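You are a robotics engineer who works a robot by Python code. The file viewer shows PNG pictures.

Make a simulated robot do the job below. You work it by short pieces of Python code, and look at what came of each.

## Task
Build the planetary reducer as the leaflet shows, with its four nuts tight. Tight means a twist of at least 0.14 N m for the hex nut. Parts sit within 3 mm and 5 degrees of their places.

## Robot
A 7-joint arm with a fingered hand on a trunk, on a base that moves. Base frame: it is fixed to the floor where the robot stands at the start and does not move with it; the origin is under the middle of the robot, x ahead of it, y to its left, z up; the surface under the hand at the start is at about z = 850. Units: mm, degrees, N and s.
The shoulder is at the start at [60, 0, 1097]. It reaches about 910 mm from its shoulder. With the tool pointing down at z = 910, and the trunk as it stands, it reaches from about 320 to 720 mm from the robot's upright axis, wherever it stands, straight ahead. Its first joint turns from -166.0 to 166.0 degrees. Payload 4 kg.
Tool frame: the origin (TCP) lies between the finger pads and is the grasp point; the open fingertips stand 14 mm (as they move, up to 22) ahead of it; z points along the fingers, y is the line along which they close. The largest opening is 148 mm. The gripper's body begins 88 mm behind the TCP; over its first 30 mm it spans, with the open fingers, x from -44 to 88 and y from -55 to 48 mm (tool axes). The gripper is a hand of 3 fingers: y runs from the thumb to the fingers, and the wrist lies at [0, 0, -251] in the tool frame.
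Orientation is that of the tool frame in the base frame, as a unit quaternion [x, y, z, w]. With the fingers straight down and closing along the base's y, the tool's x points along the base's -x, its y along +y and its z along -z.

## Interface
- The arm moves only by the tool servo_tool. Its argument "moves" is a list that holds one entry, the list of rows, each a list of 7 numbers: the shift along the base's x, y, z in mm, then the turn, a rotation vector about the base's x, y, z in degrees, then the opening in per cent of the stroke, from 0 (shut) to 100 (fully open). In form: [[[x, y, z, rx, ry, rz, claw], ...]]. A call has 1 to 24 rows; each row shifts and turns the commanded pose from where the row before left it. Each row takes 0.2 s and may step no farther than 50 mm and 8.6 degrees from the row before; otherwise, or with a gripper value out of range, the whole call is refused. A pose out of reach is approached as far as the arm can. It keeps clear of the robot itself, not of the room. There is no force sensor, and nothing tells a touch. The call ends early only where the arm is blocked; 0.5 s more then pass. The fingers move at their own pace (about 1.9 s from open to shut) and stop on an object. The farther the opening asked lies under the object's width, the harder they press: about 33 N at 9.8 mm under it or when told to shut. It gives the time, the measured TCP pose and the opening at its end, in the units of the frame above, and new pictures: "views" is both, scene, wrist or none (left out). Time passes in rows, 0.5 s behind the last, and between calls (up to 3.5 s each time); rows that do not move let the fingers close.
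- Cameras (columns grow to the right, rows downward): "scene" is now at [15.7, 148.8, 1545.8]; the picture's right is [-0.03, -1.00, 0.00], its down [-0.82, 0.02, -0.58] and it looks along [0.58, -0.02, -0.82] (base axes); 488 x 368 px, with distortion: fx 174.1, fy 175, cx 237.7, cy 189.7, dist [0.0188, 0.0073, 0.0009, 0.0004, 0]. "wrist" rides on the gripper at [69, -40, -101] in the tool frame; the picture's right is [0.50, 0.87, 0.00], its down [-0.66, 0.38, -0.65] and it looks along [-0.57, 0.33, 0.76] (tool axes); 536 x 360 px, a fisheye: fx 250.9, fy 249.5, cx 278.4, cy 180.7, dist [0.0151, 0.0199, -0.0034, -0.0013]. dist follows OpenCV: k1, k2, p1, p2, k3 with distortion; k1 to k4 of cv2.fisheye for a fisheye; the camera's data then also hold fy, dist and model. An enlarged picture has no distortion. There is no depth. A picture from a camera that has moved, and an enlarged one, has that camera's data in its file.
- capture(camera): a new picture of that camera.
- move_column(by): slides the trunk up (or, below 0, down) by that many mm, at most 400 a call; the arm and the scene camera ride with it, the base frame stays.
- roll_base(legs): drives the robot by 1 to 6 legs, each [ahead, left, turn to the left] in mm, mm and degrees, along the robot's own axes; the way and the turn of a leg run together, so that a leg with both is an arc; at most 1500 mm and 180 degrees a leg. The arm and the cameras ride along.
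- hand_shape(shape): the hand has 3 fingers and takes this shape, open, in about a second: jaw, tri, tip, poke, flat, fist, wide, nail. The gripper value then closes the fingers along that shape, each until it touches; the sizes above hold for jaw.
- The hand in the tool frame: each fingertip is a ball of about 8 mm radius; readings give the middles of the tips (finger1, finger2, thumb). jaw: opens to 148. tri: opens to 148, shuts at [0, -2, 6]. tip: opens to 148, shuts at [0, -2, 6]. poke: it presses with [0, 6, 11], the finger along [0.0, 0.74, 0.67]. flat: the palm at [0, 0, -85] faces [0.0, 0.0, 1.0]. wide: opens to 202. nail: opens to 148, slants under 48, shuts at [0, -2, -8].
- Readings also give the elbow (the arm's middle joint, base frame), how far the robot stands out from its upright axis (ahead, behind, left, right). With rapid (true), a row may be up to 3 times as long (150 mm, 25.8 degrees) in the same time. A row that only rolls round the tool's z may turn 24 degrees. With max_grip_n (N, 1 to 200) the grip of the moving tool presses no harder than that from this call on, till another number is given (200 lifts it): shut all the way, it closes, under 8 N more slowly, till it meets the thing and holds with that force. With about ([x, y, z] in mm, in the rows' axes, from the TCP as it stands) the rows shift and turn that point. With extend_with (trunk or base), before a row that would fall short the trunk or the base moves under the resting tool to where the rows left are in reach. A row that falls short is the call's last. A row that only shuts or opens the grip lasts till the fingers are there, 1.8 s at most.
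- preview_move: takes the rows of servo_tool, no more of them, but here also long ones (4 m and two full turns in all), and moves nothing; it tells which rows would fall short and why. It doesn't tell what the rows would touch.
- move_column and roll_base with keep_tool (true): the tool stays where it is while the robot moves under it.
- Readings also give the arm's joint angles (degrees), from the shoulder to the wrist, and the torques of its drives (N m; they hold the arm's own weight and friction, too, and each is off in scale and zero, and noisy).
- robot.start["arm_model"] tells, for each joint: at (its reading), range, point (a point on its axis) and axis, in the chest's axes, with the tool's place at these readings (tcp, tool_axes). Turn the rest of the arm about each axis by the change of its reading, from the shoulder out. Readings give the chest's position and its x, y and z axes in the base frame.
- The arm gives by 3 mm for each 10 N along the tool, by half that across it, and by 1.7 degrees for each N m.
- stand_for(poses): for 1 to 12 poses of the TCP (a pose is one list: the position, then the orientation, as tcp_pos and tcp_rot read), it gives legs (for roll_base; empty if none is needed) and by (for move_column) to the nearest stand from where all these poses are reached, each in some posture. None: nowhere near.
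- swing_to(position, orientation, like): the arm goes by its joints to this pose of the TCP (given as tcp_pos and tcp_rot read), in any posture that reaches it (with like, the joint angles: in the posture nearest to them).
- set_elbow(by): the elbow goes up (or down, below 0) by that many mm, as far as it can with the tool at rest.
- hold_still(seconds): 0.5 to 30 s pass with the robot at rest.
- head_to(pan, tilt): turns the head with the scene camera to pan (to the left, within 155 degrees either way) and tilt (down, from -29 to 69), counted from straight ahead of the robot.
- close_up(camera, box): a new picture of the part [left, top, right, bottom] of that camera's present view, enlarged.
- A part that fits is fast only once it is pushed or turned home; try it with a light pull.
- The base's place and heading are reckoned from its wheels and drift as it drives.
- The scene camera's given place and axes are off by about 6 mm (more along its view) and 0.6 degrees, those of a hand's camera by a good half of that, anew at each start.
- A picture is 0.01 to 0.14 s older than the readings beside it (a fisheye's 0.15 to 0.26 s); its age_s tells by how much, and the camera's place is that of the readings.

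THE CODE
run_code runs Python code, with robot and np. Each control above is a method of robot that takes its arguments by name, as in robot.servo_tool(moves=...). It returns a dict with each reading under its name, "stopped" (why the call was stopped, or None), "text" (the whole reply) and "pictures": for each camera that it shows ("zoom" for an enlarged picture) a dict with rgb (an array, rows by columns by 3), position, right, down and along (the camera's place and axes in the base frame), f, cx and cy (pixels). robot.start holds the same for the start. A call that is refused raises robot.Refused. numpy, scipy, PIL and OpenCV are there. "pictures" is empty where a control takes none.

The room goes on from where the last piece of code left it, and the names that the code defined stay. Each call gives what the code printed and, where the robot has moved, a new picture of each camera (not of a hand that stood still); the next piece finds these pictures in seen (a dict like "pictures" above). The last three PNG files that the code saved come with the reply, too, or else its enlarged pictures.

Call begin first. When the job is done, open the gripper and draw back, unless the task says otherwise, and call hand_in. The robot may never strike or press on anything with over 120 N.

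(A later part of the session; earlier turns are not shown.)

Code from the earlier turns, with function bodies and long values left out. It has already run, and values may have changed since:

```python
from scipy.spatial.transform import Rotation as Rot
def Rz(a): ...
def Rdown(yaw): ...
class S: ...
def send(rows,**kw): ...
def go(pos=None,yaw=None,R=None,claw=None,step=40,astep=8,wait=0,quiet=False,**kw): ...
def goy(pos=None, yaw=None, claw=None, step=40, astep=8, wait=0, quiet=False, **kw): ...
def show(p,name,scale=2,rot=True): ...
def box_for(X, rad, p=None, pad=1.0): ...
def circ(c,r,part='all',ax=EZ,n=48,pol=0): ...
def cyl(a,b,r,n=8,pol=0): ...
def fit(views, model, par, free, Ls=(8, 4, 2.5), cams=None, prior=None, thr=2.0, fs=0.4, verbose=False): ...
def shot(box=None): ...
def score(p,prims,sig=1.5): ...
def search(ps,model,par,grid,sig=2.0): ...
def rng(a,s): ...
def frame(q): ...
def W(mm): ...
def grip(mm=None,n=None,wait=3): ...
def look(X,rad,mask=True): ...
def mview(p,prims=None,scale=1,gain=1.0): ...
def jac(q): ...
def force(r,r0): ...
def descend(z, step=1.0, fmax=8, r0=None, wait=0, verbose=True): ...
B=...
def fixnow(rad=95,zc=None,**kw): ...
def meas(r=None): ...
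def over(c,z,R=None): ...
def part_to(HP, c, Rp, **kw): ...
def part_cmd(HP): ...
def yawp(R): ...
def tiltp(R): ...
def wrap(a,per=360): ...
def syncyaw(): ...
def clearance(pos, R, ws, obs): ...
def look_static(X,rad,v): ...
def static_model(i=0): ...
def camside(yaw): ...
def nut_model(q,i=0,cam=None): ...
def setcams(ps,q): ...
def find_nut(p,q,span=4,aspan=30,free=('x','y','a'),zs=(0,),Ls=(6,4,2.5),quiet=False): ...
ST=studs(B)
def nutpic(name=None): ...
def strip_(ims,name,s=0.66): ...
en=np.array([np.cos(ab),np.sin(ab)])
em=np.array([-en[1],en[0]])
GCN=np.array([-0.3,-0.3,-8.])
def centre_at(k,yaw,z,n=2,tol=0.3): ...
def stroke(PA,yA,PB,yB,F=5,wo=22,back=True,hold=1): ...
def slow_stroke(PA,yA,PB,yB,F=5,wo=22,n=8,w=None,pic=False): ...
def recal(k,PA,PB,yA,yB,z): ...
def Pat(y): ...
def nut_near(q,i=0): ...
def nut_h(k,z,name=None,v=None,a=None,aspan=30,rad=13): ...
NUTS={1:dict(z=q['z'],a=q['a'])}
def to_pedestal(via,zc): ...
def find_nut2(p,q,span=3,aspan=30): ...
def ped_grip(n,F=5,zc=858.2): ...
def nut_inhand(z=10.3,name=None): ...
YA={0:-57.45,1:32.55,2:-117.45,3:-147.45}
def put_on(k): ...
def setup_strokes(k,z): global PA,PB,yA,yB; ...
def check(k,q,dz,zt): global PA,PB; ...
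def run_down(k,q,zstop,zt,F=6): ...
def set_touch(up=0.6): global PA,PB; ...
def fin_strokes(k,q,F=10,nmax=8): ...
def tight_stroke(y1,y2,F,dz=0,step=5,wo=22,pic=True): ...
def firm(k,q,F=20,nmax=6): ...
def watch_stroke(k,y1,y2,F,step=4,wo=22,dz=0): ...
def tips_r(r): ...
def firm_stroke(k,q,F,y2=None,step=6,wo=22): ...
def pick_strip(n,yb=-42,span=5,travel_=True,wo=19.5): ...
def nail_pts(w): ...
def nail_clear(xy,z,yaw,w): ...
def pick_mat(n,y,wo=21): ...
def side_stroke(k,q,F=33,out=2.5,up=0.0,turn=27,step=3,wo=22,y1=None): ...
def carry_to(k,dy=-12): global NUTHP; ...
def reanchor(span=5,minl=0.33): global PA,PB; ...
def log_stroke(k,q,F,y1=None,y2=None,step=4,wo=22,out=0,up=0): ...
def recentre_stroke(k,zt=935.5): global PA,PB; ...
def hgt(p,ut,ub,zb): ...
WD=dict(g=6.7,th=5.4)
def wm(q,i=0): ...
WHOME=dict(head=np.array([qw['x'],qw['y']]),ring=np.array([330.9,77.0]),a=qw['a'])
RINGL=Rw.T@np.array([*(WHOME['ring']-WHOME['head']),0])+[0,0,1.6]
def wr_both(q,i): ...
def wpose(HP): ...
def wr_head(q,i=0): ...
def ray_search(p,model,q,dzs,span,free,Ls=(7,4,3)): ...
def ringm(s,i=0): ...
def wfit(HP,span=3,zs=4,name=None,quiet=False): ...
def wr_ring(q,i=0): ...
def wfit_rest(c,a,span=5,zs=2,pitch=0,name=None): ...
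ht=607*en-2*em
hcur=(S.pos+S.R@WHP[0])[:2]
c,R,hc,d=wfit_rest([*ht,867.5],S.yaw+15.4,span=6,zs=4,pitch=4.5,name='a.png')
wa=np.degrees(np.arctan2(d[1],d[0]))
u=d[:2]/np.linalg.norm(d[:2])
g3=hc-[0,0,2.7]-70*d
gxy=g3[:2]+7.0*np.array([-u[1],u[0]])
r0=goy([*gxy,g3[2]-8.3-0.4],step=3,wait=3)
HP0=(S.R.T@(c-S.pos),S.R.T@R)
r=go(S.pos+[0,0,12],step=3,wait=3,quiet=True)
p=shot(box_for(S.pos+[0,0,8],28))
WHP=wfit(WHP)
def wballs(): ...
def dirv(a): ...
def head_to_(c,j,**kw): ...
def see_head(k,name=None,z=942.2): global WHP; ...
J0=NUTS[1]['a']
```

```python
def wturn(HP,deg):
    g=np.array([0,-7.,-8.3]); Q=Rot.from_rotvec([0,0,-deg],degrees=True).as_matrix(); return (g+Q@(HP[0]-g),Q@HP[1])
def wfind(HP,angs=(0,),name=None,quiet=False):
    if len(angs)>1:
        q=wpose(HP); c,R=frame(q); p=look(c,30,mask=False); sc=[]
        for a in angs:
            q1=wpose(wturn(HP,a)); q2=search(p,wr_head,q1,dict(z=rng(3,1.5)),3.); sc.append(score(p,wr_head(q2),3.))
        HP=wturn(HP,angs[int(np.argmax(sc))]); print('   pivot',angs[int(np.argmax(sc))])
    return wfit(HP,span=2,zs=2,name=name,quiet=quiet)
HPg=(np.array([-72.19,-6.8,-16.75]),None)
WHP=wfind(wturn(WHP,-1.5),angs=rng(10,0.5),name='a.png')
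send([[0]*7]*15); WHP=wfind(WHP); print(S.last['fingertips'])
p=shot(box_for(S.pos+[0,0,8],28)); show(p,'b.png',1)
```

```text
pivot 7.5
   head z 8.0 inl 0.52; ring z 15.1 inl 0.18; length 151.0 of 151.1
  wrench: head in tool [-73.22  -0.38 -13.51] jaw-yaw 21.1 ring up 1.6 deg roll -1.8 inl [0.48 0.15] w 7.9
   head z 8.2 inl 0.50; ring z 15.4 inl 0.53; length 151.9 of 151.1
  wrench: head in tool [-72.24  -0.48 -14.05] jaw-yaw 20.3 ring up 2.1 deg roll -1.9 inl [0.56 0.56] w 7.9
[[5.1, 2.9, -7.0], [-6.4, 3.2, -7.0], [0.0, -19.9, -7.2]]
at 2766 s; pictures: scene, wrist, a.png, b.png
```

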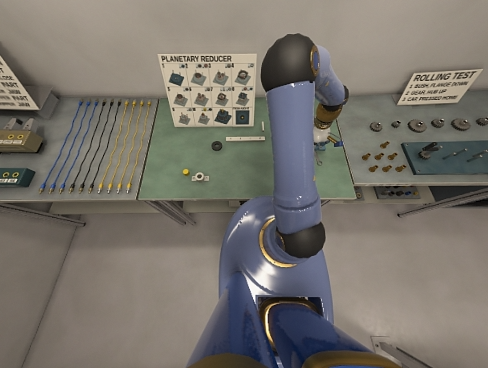

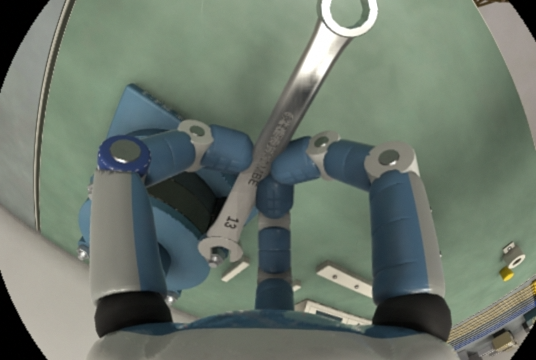

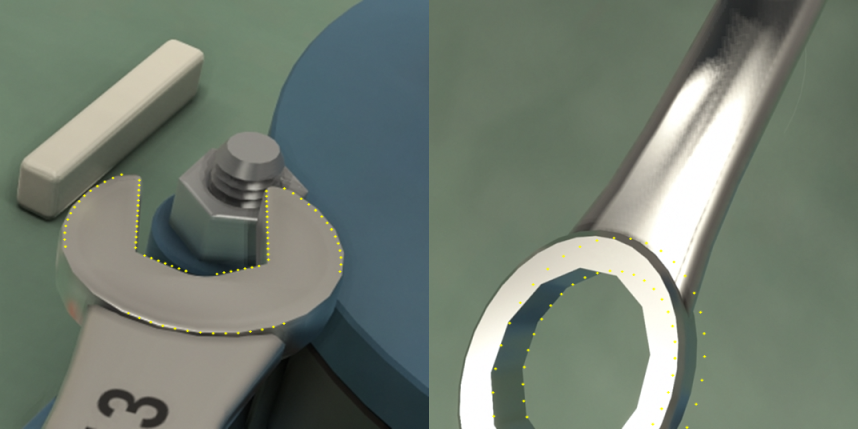

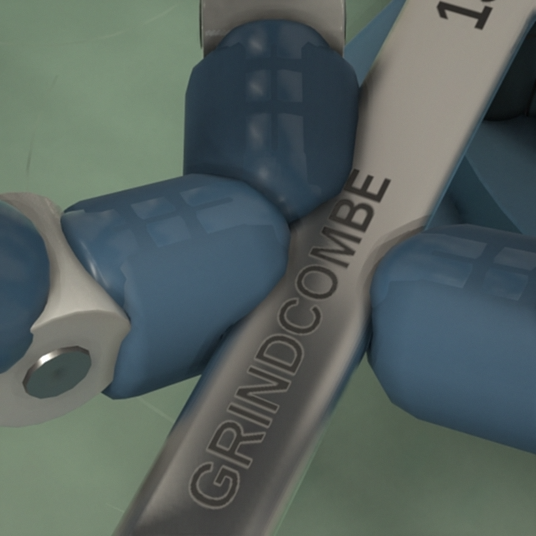

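```python
import inspect
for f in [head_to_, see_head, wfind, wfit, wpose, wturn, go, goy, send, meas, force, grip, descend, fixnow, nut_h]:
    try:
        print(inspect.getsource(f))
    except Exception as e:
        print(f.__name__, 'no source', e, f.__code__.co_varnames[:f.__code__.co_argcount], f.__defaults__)
print(WHP, S.pos, S.yaw, getattr(S,'wc',None), getattr(S,'wj',None))
print(meas())
```

```text
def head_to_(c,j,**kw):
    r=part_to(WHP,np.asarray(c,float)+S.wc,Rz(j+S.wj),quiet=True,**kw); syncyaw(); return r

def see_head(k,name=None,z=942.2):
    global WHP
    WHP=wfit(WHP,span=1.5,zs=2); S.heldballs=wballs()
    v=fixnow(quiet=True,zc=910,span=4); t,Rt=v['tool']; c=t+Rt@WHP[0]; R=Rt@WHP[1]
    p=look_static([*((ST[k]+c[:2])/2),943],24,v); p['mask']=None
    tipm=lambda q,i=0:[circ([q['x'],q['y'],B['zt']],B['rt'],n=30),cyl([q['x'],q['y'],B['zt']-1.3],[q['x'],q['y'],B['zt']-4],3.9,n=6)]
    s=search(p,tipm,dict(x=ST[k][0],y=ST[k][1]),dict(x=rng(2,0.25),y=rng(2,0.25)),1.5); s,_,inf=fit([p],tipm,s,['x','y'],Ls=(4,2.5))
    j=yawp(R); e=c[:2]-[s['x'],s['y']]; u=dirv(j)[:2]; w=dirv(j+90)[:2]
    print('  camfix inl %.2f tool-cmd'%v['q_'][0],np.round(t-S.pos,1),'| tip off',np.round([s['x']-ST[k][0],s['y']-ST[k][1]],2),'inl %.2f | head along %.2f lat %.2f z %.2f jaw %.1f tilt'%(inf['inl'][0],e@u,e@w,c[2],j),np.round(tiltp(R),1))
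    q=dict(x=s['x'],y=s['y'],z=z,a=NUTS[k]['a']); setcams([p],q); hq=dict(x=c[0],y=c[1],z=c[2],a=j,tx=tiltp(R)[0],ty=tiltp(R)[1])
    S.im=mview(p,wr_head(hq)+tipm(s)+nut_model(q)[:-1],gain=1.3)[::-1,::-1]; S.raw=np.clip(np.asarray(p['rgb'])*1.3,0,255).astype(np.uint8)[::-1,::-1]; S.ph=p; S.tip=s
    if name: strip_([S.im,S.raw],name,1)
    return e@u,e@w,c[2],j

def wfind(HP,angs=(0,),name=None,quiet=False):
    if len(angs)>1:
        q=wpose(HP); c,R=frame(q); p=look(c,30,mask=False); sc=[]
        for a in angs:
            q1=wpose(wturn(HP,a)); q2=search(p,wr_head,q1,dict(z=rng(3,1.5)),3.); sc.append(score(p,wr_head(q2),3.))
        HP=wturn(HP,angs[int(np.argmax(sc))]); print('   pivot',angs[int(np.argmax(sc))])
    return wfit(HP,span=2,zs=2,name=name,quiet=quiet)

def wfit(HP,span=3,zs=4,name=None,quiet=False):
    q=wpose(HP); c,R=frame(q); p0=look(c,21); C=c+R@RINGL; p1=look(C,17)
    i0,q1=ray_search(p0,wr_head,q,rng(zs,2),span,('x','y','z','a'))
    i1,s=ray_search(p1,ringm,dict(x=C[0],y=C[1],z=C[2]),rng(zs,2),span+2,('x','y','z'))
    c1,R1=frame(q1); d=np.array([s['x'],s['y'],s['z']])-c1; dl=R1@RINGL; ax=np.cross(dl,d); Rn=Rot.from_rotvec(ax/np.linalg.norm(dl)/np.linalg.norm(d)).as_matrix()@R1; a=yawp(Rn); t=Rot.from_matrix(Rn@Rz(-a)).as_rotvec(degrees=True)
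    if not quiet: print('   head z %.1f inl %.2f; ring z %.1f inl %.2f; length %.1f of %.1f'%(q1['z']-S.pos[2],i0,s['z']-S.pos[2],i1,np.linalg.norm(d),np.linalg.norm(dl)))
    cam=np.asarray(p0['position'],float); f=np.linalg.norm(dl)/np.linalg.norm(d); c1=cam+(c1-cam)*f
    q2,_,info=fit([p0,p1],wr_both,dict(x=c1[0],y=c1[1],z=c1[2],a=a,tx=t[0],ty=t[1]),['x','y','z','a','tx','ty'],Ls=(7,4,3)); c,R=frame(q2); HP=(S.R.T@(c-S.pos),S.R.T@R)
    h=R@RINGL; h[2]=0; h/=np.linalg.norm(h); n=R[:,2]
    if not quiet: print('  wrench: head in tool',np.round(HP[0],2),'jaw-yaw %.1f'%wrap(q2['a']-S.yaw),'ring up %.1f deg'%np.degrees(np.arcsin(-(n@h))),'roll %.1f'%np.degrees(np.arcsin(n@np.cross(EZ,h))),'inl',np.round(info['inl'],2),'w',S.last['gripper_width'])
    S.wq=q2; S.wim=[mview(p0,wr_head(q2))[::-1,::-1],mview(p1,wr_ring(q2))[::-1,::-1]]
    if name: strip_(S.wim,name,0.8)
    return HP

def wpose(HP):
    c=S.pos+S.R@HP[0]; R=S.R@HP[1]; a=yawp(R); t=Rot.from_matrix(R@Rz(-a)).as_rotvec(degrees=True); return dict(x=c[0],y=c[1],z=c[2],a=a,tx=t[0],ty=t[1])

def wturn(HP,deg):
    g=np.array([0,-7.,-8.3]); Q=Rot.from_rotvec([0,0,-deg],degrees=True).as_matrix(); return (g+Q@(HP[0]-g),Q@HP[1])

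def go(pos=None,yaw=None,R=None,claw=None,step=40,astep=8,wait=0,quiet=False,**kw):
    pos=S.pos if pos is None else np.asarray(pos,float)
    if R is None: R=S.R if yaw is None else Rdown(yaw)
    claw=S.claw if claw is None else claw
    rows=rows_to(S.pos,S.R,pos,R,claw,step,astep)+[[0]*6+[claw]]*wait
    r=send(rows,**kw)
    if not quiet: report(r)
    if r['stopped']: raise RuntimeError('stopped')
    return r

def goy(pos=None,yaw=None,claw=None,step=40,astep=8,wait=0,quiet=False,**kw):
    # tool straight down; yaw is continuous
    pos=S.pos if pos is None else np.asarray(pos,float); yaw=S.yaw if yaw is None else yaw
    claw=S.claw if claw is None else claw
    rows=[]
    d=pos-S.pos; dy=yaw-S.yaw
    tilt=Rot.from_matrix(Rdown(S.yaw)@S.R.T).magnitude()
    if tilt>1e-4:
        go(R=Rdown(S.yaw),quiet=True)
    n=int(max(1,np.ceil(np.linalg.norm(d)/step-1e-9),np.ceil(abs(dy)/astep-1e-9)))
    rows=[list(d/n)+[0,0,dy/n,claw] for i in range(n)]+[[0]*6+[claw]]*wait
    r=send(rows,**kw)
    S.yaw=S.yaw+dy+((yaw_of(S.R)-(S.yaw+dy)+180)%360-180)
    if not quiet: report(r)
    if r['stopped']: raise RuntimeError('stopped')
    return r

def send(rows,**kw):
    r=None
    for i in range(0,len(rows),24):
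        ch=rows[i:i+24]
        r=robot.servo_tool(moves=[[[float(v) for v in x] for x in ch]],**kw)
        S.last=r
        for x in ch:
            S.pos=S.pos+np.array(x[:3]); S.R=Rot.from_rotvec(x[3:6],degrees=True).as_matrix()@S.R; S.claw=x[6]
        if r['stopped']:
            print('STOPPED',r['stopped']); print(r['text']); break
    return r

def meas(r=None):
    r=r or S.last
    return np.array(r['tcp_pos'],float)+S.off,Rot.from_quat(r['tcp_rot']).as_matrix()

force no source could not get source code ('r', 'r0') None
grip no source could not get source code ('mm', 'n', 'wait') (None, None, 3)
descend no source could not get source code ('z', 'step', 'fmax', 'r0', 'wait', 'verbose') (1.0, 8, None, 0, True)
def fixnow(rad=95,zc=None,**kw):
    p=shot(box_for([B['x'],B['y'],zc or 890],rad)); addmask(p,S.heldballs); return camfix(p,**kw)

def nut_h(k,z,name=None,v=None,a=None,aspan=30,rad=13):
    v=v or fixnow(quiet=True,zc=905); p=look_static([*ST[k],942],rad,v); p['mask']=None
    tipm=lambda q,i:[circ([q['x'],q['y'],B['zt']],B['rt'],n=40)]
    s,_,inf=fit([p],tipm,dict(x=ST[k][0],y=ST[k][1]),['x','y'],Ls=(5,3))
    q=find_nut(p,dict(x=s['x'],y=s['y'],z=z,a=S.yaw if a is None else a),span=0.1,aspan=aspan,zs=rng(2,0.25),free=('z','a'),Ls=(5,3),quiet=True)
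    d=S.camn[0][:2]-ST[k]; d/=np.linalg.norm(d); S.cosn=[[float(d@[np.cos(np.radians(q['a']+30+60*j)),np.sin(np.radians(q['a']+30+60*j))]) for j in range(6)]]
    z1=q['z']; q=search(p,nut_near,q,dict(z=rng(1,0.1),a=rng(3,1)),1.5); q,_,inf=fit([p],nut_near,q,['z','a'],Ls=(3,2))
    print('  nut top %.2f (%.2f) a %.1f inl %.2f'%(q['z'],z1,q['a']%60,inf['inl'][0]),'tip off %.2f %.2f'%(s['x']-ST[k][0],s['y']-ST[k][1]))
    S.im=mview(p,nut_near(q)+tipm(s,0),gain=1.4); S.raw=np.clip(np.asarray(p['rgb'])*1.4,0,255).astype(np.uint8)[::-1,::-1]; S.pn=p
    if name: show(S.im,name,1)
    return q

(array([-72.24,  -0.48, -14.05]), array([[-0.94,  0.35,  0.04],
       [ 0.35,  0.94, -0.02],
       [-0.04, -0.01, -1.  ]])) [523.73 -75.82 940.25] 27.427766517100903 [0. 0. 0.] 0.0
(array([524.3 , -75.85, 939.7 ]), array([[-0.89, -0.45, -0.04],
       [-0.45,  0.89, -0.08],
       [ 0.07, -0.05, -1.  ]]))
at 2766 s; pictures: none, as the robot has not moved
```

```python
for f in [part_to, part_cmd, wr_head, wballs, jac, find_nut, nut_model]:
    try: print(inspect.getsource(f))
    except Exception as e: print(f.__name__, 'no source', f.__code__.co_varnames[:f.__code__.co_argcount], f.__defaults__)
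print(NUTS)
print(see_head(1,'h1.png'))
print(S.last['text'])
```

```text
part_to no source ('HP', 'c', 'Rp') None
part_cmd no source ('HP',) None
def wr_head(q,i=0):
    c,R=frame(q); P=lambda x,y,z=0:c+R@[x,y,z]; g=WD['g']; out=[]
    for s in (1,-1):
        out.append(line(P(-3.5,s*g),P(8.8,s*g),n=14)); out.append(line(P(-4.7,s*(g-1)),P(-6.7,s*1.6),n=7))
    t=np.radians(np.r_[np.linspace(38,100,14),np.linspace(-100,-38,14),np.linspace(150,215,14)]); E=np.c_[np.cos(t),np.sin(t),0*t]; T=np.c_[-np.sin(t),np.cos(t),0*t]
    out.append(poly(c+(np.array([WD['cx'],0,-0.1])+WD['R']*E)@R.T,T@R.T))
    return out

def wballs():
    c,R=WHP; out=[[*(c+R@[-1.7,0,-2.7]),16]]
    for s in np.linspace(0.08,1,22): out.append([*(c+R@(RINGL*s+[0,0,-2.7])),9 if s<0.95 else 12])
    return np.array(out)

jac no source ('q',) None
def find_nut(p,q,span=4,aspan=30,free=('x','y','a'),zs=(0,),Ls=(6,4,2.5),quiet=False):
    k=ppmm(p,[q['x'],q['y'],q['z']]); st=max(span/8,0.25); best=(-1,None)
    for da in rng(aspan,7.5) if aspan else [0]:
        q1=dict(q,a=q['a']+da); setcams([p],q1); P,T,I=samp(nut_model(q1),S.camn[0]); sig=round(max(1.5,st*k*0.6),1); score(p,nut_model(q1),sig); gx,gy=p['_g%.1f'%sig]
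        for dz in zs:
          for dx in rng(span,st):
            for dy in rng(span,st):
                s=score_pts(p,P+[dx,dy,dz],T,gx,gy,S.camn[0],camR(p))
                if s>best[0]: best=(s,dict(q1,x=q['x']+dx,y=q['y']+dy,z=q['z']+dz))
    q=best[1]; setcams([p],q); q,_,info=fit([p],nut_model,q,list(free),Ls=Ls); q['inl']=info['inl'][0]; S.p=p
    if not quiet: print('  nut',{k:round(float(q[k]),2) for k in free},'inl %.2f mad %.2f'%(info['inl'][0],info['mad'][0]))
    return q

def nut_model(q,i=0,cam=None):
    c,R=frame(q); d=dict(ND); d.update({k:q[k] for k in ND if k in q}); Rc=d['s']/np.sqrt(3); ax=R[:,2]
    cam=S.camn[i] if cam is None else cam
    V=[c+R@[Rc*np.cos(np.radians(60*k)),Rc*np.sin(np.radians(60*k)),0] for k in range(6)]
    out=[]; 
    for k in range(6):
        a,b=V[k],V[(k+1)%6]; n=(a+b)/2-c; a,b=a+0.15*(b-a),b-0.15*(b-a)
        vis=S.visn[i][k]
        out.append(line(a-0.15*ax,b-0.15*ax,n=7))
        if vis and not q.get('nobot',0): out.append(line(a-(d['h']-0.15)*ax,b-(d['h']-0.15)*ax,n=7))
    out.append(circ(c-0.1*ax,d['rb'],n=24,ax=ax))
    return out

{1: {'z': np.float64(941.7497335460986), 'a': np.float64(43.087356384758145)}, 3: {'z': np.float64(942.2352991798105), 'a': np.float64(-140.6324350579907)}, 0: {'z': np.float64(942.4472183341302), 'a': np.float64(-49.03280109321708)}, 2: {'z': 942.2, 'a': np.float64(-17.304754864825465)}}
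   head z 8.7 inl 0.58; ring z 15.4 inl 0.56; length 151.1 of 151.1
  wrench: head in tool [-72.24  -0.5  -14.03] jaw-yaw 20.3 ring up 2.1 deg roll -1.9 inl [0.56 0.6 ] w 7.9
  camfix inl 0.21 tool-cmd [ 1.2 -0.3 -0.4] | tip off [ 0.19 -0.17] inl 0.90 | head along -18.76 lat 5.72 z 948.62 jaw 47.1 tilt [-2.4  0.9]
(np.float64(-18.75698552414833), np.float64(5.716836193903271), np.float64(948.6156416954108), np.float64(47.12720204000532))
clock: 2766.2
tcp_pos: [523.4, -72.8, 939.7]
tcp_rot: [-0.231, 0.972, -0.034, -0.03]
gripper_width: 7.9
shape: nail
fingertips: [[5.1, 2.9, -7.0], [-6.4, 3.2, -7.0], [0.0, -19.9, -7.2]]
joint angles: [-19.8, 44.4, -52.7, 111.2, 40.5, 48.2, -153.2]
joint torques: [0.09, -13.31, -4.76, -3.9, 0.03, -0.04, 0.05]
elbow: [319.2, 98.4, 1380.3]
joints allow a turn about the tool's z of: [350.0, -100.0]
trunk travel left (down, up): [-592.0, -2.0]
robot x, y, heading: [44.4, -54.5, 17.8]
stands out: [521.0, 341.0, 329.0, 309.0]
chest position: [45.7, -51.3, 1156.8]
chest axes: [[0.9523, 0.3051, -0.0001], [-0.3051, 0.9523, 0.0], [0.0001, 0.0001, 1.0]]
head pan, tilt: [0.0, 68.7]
at 2766 s; pictures: h1.png
```

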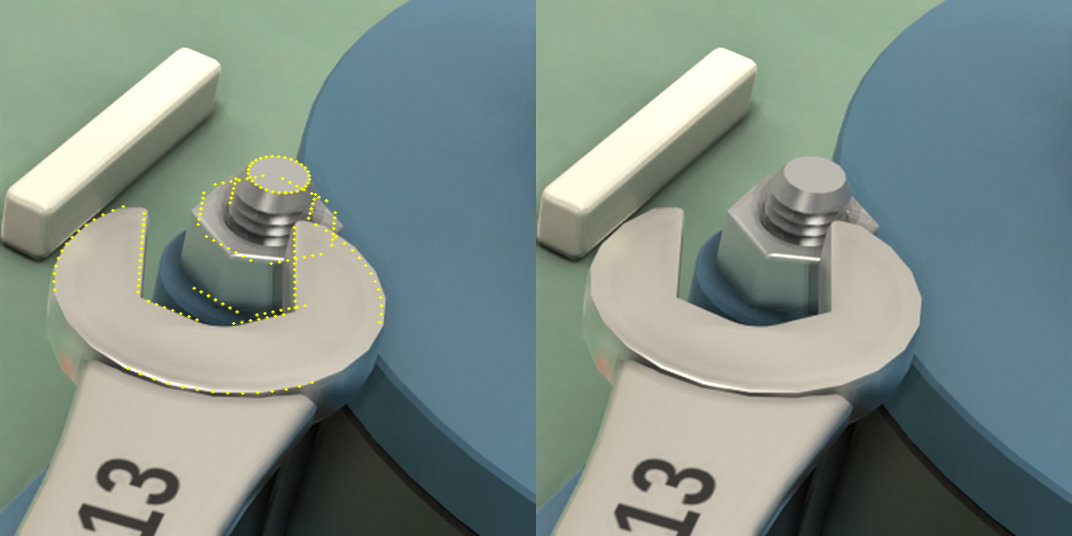

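```python
def nut_from(p,k,tip,z=942.1,aspan=15):
    q=dict(x=tip['x'],y=tip['y'],z=z,a=NUTS[k]['a'],nobot=1)
    q=find_nut(p,q,span=0.1,aspan=aspan,zs=rng(0.75,0.25),free=('z','a'),Ls=(4,2.5),quiet=True); print('  nut z %.2f a %.1f inl %.2f'%(q['z'],q['a']%60,q['inl'])); return q
q=nut_from(S.ph,1,S.tip)
j=43.3; k=1
c=np.r_[ST[k]-20*dirv(j)[:2],945.0]
head_to_(c,j,step=3,wait=2)
print(see_head(1,'h1.png')); q=nut_from(S.ph,1,S.tip); print(S.pos,S.yaw,meas()[0]-S.pos)
```

```text
nut z 942.22 a 17.5 inl 0.50
   head z 12.2 inl 0.51; ring z 12.9 inl 0.58; length 149.7 of 151.1
  wrench: head in tool [-72.27  -0.55 -14.03] jaw-yaw 20.2 ring up 0.0 deg roll 0.1 inl [0.58 0.58] w 7.9
  camfix inl 0.16 tool-cmd [ 1.2  0.1 -0.8] | tip off [-0.15 -0.07] inl 0.86 | head along -19.11 lat -1.52 z 944.53 jaw 42.9 tilt [0.6 0. ]
(np.float64(-19.108710735376736), np.float64(-1.5194699292083644), np.float64(944.5279893529466), np.float64(42.85274019797946))
  nut z 942.22 a 18.0 inl 0.70
[525.24 -75.   933.84] 23.022550405893266 [ 1.46 -1.05  0.36]
at 2767 s; pictures: scene, wrist, h1.png
```

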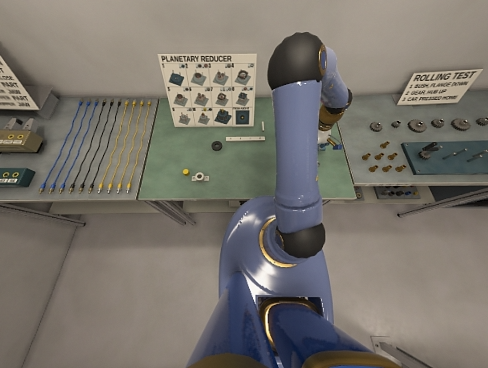

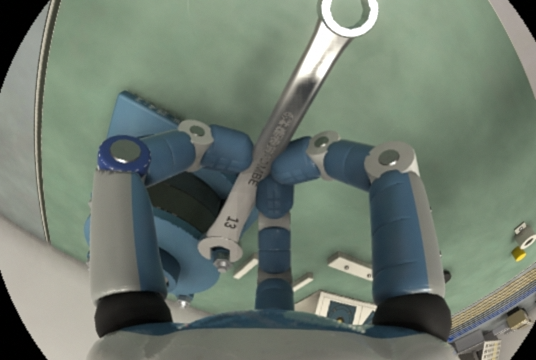

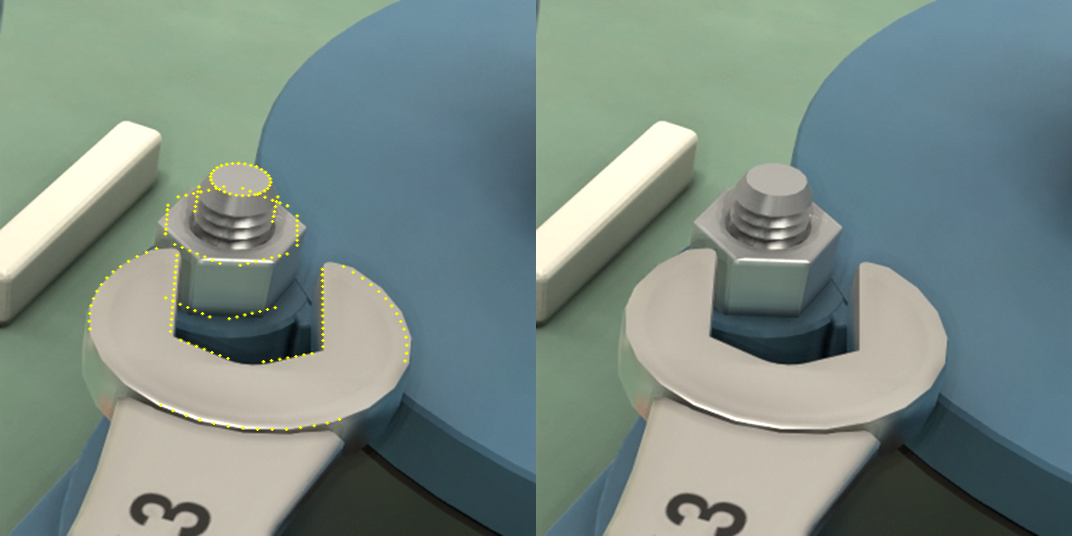

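```python
NUTS[1]['a']=18.0
def align_head(k,j,al,z,n=3,name=None,tol=0.25,step=3):
    for i in range(n):
        c=np.r_[ST[k]+al*dirv(j)[:2],z]
        head_to_(c,j,step=step,wait=2)
        a,l,zz,jj=see_head(k,name)
        dz=(meas()[0]-S.pos)[2]
        if abs(l)<tol and abs(wrap(jj-j))<0.8 and abs(a-al)<1: break
        S.wc=S.wc-np.r_[((a-al)*dirv(j)+l*dirv(j+90))[:2],0]; S.wj-=wrap(jj-j)
    return a,l,zz,jj
k=1;j=18.0
# swing round the nut at 21 mm
for jj in (35,26,18):
    head_to_(np.r_[ST[k]-21*dirv(jj)[:2],945.5],jj,step=10)
print(align_head(1,j,-19,944.0,name='h1.png')); q=nut_from(S.ph,1,S.tip); print(S.pos,S.yaw,meas()[0]-S.pos,S.wc,S.wj)
```

```text
head z 10.6 inl 0.60; ring z 13.0 inl 0.60; length 151.6 of 151.1
  wrench: head in tool [-72.27  -0.49 -13.68] jaw-yaw 20.3 ring up 0.2 deg roll -0.2 inl [0.62 0.6 ] w 7.9
  camfix inl 0.18 tool-cmd [ 0.6 -1.3 -0.3] | tip off [ 0.07 -0.31] inl 0.90 | head along -18.97 lat -1.50 z 943.43 jaw 17.8 tilt [0.2 0.1]
   head z 11.1 inl 0.58; ring z 12.8 inl 0.58; length 151.2 of 151.1
  wrench: head in tool [-72.28  -0.51 -13.74] jaw-yaw 20.3 ring up -0.0 deg roll -0.0 inl [0.57 0.58] w 7.9
  camfix inl 0.18 tool-cmd [ 1.3 -0.8 -0.3] | tip off [ 0.42 -0.17] inl 0.88 | head along -18.63 lat 0.12 z 944.24 jaw 17.9 tilt [ 0.6 -0.4]
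(np.float64(-18.631495197864727), np.float64(0.12176569072291647), np.float64(944.2436486903125), np.float64(17.926355496026584))
  nut z 942.17 a 17.8 inl 0.65
[515.63 -34.66 932.87] -2.030673488336479 [ 1.28 -0.88  0.03] [-0.49  1.42  0.  ] 0.23695759321790888
at 2771 s; pictures: scene, wrist, h1.png
```

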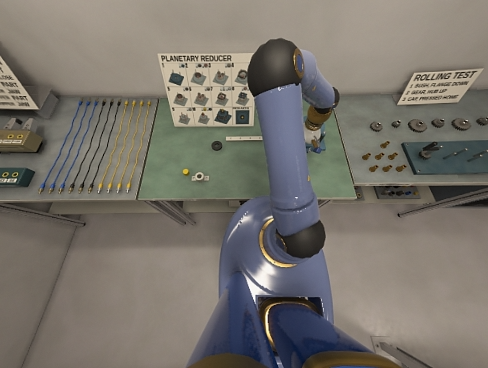

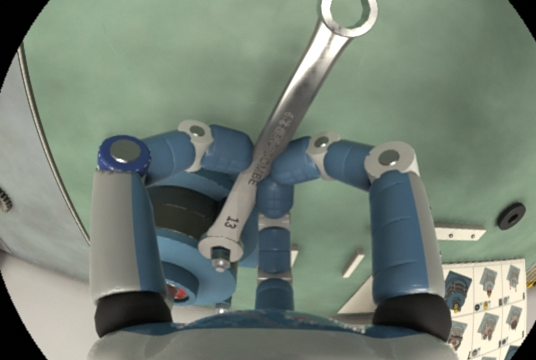

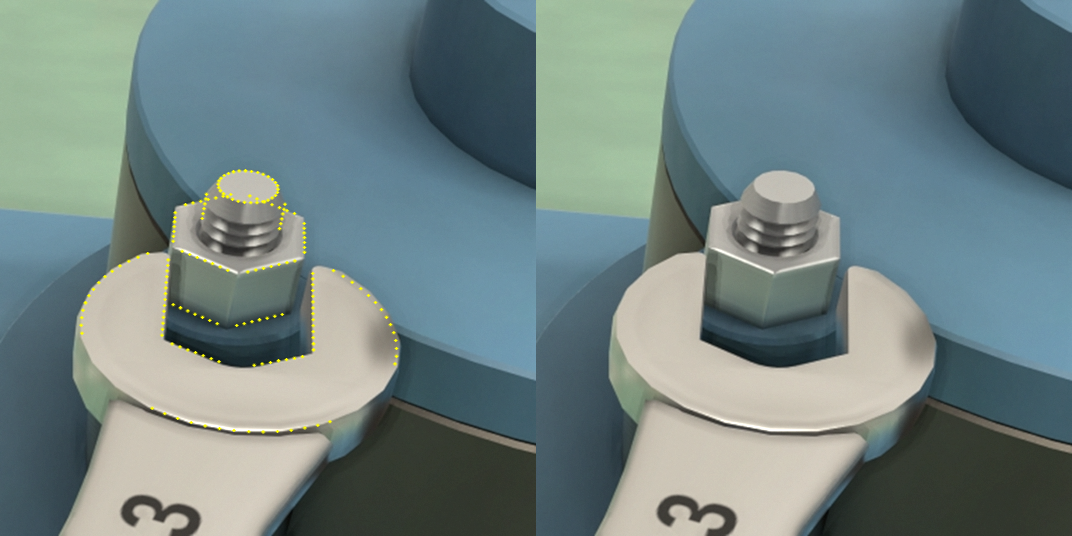

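```python
print(align_head(1,17.9,-13.5,942.5,name='h1.png',tol=0.15,step=1.5)); q=nut_from(S.ph,1,S.tip); print(S.pos,S.yaw,meas()[0]-S.pos,S.wc,S.wj); print(WD)
```

```text
head z 10.3 inl 0.44; ring z 14.8 inl 0.10; length 143.6 of 151.1
  wrench: head in tool [-76.06  -0.41  -8.62] jaw-yaw 18.2 ring up -2.0 deg roll 0.6 inl [0.5  0.06] w 2.1
  camfix inl 0.20 tool-cmd [ 3.   0.1 -1.2] | tip off [0.34 0.13] inl 0.93 | head along -7.74 lat -1.08 z 936.80 jaw 15.9 tilt [ 0.8 -2.5]
   head z 1.6 inl 0.24; ring z 6.9 inl 0.00; length 148.8 of 151.1
  wrench: head in tool [-74.1   -0.31  -8.77] jaw-yaw 19.3 ring up -0.3 deg roll 8.3 inl [0.25 0.  ] w 0.0
  camfix inl 0.30 tool-cmd [ 2.6 -0.1 -2. ] | tip off [0.18 0.1 ] inl 0.88 | head along -18.87 lat 3.03 z 941.47 jaw 21.1 tilt [8.6 0.1]
   head z 6.3 inl 0.19; ring z 7.6 inl 0.00; length 151.2 of 151.1
  wrench: head in tool [-70.69   0.96 -12.68] jaw-yaw 24.9 ring up -5.3 deg roll 3.3 inl [0.3 0. ] w 0.0
  camfix inl 0.15 tool-cmd [ 5.7 -0.4 -1.9] | tip off [-1.14 -0.6 ] inl 0.36 | head along -9.68 lat 1.09 z 944.52 jaw 22.1 tilt [ 4.1 -4.9]
(np.float64(-9.683462408744616), np.float64(1.0853357548221705), np.float64(944.5211489194177), np.float64(22.09906821691311))
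  nut z 942.83 a 12.0 inl 0.14
[519.27 -35.16 938.5 ] -2.624183870048629 [ 0.83 -1.28 -0.3 ] [-3.56 -2.76  0.  ] -5.141255128960381
{'g': 6.95, 'th': 5.6, 'cx': -1.73, 'R': 14.55}
at 2777 s; pictures: scene, wrist, h1.png
```

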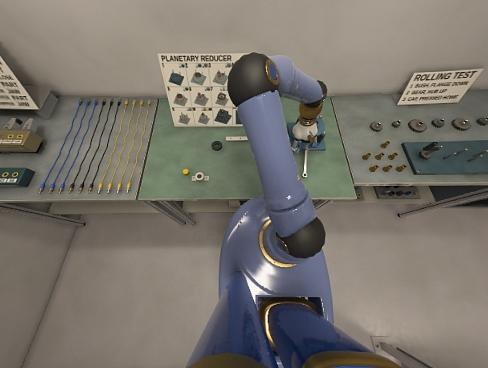

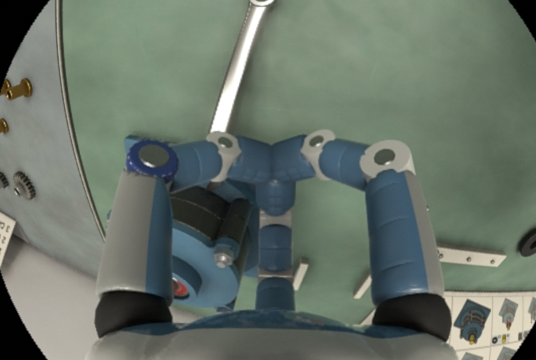

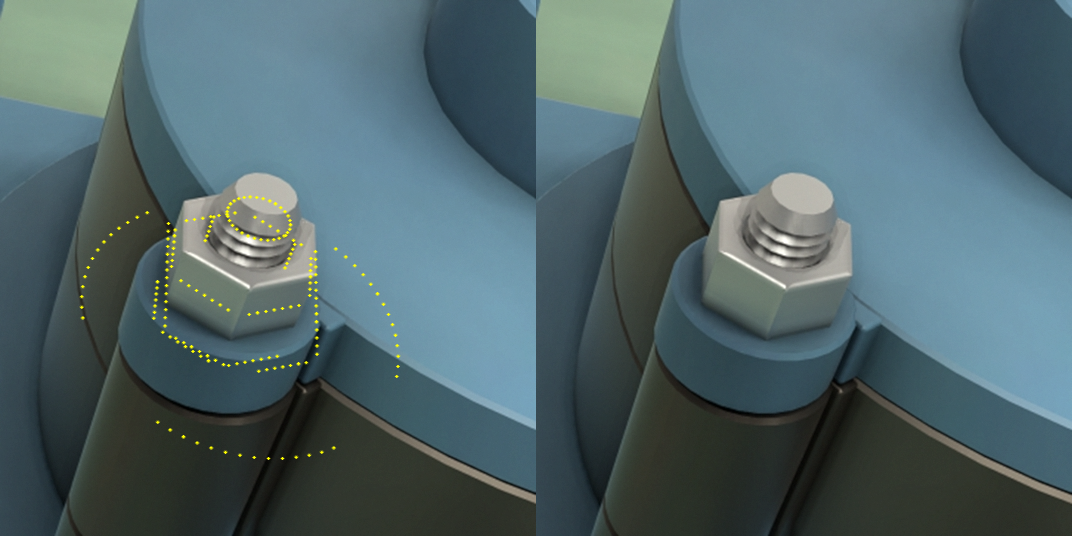

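```python
S.wc=np.zeros(3); S.wj=0.; S.heldballs=None
print(S.pos,S.yaw,tiltp(S.R@Rdown(S.yaw).T))
WHP_old=(np.array([-72.28,-0.51,-13.74]),None)
go(S.pos+[-15,0,15],quiet=True)
goy(np.array([500,-45,985.]),0,wait=2)
grip(60,12,3)
p=shot(box_for([520,-60,856],110)); show(p['rgb'],'w.png',1.5)
```

```text
[519.27 -35.16 938.5 ] -2.624183870048629 [-9.8   4.06]
t=2780 cmd [500. -45. 985.] yaw -0.0 | err [ 0.3  -1.05 -0.7 ] [ 0.57 -0.11 -0.46] | w 0.0 | stop None
  grip w 59.2 [[33.7, 18.9, -1.3], [-32.8, 19.0, -0.8], [0.7, -38.3, -1.5]] stop None
at 2781 s; pictures: scene, wrist, w.png
```

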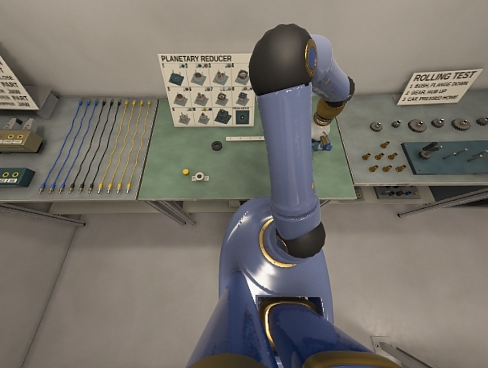

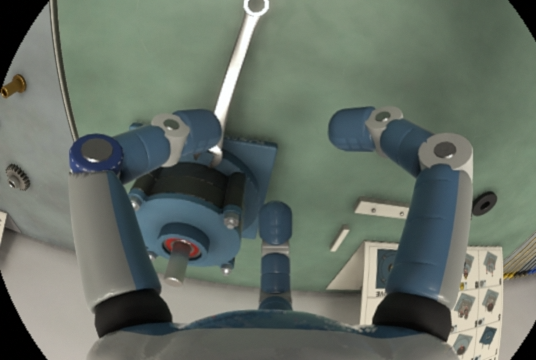

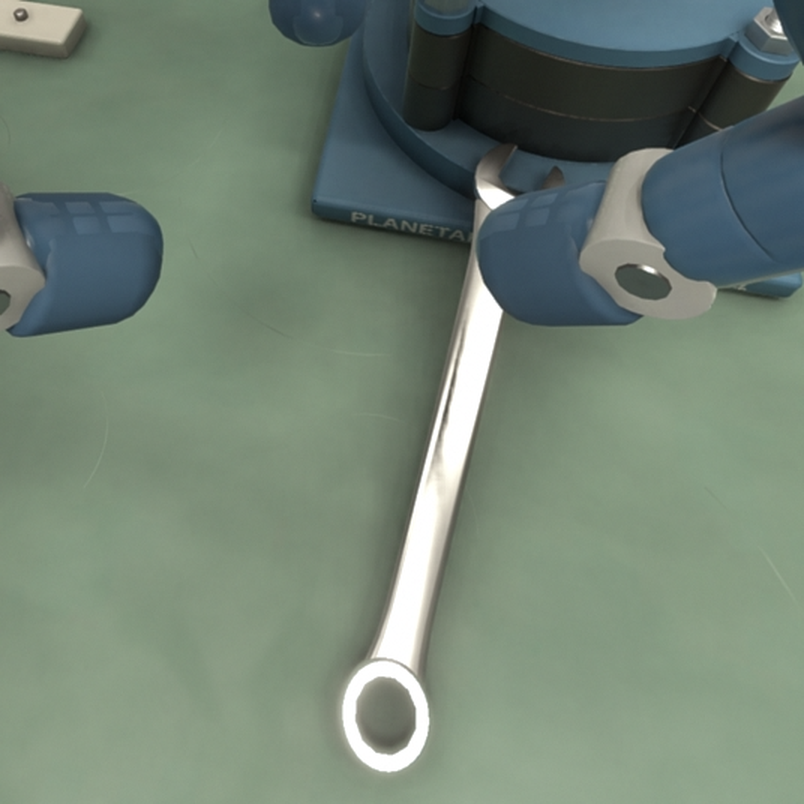

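```python
print(RINGL,WHOME,B)
goy(np.array([505,-95,985.]),0,wait=2)
p1=shot(box_for([600,-78,875],35)); p2=shot(box_for([455,-45,856],35)); p3=shot(box_for([530,-62,865],100))
strip_([np.asarray(p['rgb'])[::-1,::-1] for p in (p1,p2,p3)],'w.png',1)
```

```text
[-145.94   39.08    1.6 ] {'head': array([478.91, 107.32]), 'ring': array([330.9,  77. ]), 'a': np.float64(26.568667474174646)} {'x': 667.25, 'y': -64.44, 'a': 17.55, 'Rs': 68.075, 'zd': 878.9, 'Rd': 77.829175, 'Rp': 21.4339, 'zw': 869.223625, 'Rw': 12.924525, 'zt': 947.0819749999999, 'rs': 3.9094499999999996, 'rt': 2.946675, 'w': 84.43, 'zp': 862.85}
t=2782 cmd [505. -95. 985.] yaw -0.0 | err [ 1.5   0.85 -1.1 ] [ 0.57 -0.11 -0.46] | w 59.2 | stop None
at 2782 s; pictures: scene, wrist, w.png
```

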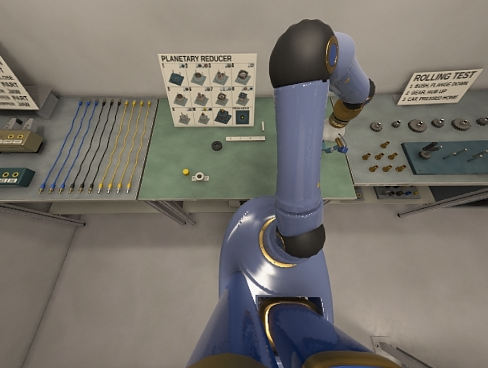

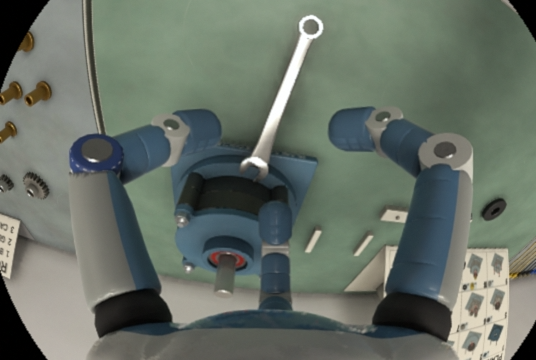

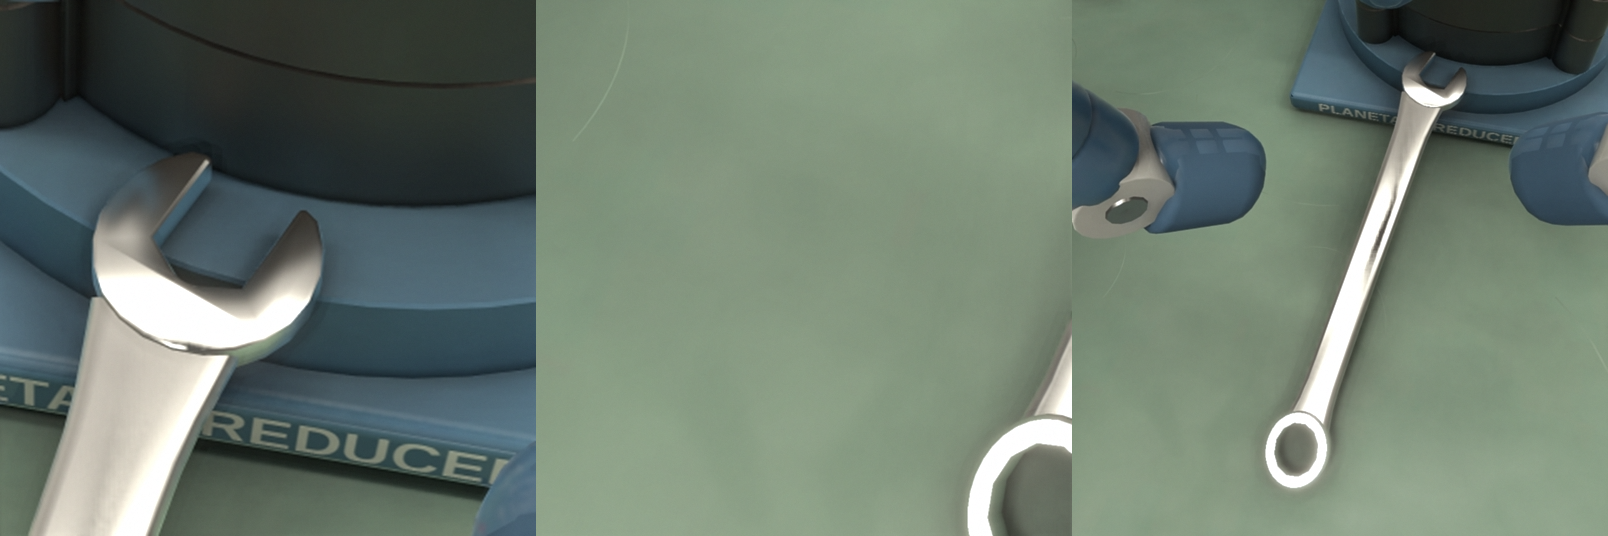

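```python
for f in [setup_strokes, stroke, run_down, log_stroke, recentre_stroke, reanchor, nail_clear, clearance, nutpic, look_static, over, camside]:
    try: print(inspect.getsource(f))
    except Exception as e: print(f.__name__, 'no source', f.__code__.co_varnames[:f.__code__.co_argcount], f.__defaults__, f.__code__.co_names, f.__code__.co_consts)
print({k:v for k,v in vars(S).items() if np.size(v)<10 and not isinstance(v,dict)} if hasattr(S,'__dict__') else None)
```

```text
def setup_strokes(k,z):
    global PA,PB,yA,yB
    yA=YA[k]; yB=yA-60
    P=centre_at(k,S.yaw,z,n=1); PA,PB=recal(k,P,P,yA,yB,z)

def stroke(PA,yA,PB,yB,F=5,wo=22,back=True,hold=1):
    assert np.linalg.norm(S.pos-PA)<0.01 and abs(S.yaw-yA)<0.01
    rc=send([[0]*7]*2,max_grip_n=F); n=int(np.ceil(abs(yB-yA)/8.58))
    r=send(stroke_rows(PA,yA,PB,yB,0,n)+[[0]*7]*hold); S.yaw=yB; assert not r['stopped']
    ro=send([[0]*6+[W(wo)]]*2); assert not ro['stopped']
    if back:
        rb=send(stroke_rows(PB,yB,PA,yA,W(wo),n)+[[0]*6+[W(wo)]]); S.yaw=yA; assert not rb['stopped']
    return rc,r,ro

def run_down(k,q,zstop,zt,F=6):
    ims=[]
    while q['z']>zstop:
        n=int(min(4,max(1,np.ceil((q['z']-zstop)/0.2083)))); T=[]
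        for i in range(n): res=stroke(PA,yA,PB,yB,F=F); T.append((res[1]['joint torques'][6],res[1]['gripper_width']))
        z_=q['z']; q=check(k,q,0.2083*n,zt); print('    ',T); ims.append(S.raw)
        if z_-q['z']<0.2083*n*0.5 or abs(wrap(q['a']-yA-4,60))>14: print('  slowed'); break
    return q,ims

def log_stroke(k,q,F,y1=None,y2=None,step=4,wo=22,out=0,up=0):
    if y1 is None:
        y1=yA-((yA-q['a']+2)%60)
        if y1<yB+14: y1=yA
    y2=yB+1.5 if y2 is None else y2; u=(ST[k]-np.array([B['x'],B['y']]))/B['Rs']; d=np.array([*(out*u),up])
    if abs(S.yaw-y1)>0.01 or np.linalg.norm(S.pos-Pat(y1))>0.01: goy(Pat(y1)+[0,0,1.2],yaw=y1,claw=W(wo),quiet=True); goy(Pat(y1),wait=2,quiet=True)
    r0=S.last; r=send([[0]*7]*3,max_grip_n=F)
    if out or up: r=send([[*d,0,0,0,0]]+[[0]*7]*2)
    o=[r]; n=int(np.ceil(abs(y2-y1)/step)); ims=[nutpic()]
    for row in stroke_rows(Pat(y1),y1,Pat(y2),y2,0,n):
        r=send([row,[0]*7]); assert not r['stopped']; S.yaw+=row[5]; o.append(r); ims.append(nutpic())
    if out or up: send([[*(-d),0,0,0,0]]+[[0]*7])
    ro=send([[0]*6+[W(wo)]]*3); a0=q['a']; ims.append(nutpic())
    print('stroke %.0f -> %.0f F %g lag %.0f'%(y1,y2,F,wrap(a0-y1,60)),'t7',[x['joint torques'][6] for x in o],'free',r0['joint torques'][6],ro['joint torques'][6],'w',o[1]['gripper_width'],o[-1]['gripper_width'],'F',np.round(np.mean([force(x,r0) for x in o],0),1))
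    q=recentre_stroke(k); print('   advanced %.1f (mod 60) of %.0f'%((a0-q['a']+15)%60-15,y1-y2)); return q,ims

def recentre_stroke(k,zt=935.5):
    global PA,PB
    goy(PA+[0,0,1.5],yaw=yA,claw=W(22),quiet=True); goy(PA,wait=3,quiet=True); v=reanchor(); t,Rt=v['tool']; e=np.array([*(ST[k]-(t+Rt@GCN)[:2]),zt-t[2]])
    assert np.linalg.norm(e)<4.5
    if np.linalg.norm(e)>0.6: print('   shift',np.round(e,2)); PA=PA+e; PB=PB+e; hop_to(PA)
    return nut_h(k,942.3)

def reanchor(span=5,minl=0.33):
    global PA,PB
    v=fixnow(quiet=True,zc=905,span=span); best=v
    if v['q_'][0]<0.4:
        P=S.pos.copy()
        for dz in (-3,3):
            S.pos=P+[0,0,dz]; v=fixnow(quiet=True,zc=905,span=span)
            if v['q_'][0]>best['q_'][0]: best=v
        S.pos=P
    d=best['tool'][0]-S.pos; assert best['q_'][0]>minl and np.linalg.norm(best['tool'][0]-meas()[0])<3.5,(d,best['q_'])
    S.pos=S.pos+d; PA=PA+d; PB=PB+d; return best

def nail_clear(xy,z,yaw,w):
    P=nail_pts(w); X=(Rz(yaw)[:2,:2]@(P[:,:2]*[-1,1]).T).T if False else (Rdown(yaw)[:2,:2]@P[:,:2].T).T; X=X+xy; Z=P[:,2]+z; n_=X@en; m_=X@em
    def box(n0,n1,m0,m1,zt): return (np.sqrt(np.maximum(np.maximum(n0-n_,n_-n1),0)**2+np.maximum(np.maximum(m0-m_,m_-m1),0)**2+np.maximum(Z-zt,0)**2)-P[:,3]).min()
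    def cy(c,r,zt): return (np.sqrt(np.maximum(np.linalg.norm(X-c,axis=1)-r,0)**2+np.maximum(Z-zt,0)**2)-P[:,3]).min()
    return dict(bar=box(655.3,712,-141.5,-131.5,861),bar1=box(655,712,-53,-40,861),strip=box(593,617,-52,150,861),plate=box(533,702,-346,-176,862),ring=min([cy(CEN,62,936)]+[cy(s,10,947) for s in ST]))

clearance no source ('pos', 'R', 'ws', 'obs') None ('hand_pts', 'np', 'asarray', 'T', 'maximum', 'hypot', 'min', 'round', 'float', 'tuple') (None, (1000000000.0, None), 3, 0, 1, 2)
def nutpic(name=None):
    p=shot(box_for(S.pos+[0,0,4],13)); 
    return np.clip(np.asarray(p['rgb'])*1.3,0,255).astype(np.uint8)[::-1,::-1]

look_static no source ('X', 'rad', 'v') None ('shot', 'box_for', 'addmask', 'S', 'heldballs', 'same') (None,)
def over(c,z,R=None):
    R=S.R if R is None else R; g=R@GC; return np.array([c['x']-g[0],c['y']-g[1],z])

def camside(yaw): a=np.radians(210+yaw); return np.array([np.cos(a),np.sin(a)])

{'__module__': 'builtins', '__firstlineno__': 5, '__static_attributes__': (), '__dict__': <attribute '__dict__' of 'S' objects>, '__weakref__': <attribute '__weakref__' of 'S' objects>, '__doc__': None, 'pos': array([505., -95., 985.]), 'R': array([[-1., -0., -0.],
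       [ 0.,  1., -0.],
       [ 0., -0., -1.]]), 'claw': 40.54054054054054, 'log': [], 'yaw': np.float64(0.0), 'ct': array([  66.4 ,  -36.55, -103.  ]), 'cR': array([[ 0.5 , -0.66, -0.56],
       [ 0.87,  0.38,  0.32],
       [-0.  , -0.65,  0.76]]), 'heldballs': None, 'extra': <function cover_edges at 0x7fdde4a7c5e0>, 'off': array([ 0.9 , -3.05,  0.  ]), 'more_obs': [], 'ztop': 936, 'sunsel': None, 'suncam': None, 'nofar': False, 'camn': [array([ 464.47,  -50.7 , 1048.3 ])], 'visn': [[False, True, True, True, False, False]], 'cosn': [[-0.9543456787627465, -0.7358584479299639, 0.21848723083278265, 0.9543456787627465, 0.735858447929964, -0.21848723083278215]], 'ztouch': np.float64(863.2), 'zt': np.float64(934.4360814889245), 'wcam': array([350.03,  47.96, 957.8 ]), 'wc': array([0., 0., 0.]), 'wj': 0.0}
at 2782 s; pictures: none, as the robot has not moved
```

```python
def to_nut(k,z=935.6):
    goy(np.r_[S.pos[:2],max(S.pos[2],1008)],quiet=True)
    y=YA[k]; g=Rdown(y)@GCN
    goy(np.r_[ST[k]-g[:2],1008],yaw=y,claw=W(22),quiet=True,wait=2)
    goy(np.r_[S.pos[:2],955],step=15,wait=3,quiet=True); P=centre_at(k,y,955,n=1)
    goy(np.r_[P[:2],P[2]-955+938.5],step=5,wait=3,quiet=True)
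    setup_strokes(k,z)
    return nut_h(k,942.3)
k=1; q=to_nut(1); strip_([S.im[::-1,::-1],S.raw],'n.png',1)
```

```text
yaw 32.5 cmd [605.3  -31.98 954.84] left [ 0.17 -0.68  0.78] inl 0.56
  yaw 32.5 cmd [605.74 -32.66 935.57] left [1.25 0.3  0.18] inl 0.57
  yaw -27.5 cmd [605.85 -31.88 936.26] left [-0.08  0.13 -0.29] inl 0.48
  yaw 32.5 cmd [605.69 -31.77 935.96] left [ 0.24 -0.49 -0.73] inl 0.57
  nut top 942.13 (942.20) a 27.5 inl 0.65 tip off 0.07 -0.10
at 2803 s; pictures: scene, wrist, n.png
```

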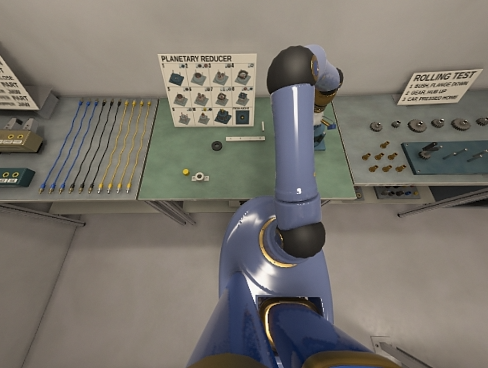

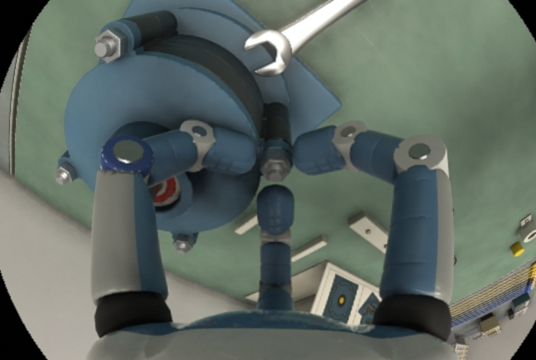

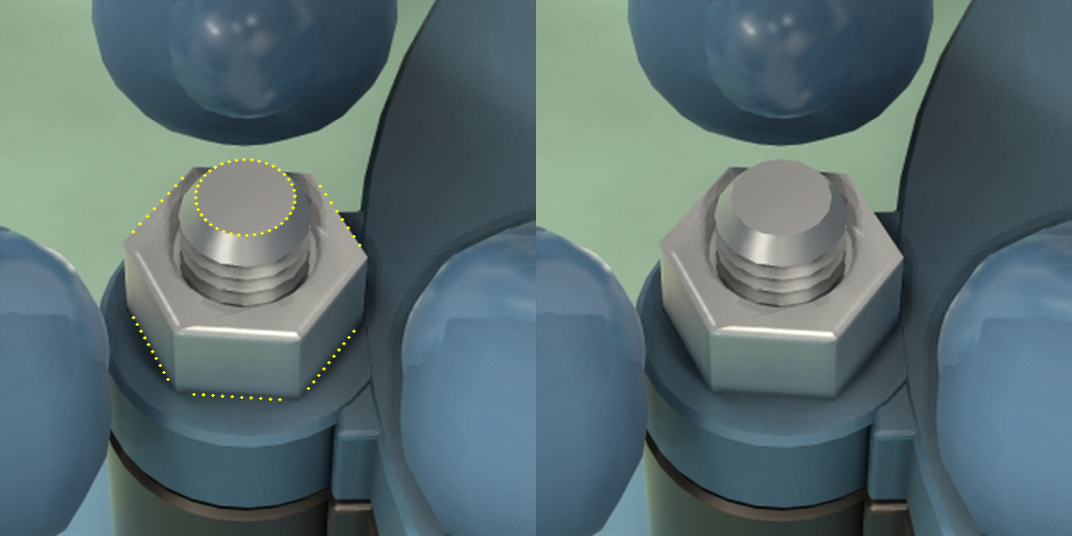

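```python
for i in range(2):
    S.last=robot.hold_still(seconds=10); q=nut_h(1,942.2)
q,ims=log_stroke(1,q,5,step=6)
strip_([im[::2,::2] for im in ims[::2]],'n.png',1)
```

```text
nut top 942.14 (942.12) a 29.5 inl 0.65 tip off -0.07 -0.12
  nut top 942.13 (942.11) a 29.7 inl 0.59 tip off -0.08 -0.14
stroke 28 -> -26 F 5 lag 2 t7 [0.02, 0.07, 0.11, 0.05, 0.05, 0.05, 0.07, 0.04, 0.06, -0.01] free 0.02 0.03 w 7.1 6.7 F [-0.3 -0.4  6.2]
  nut top 942.07 (942.12) a 37.4 inl 0.74 tip off -0.08 -0.07
   advanced -7.7 (mod 60) of 54
at 2847 s; pictures: scene, wrist, n.png
```

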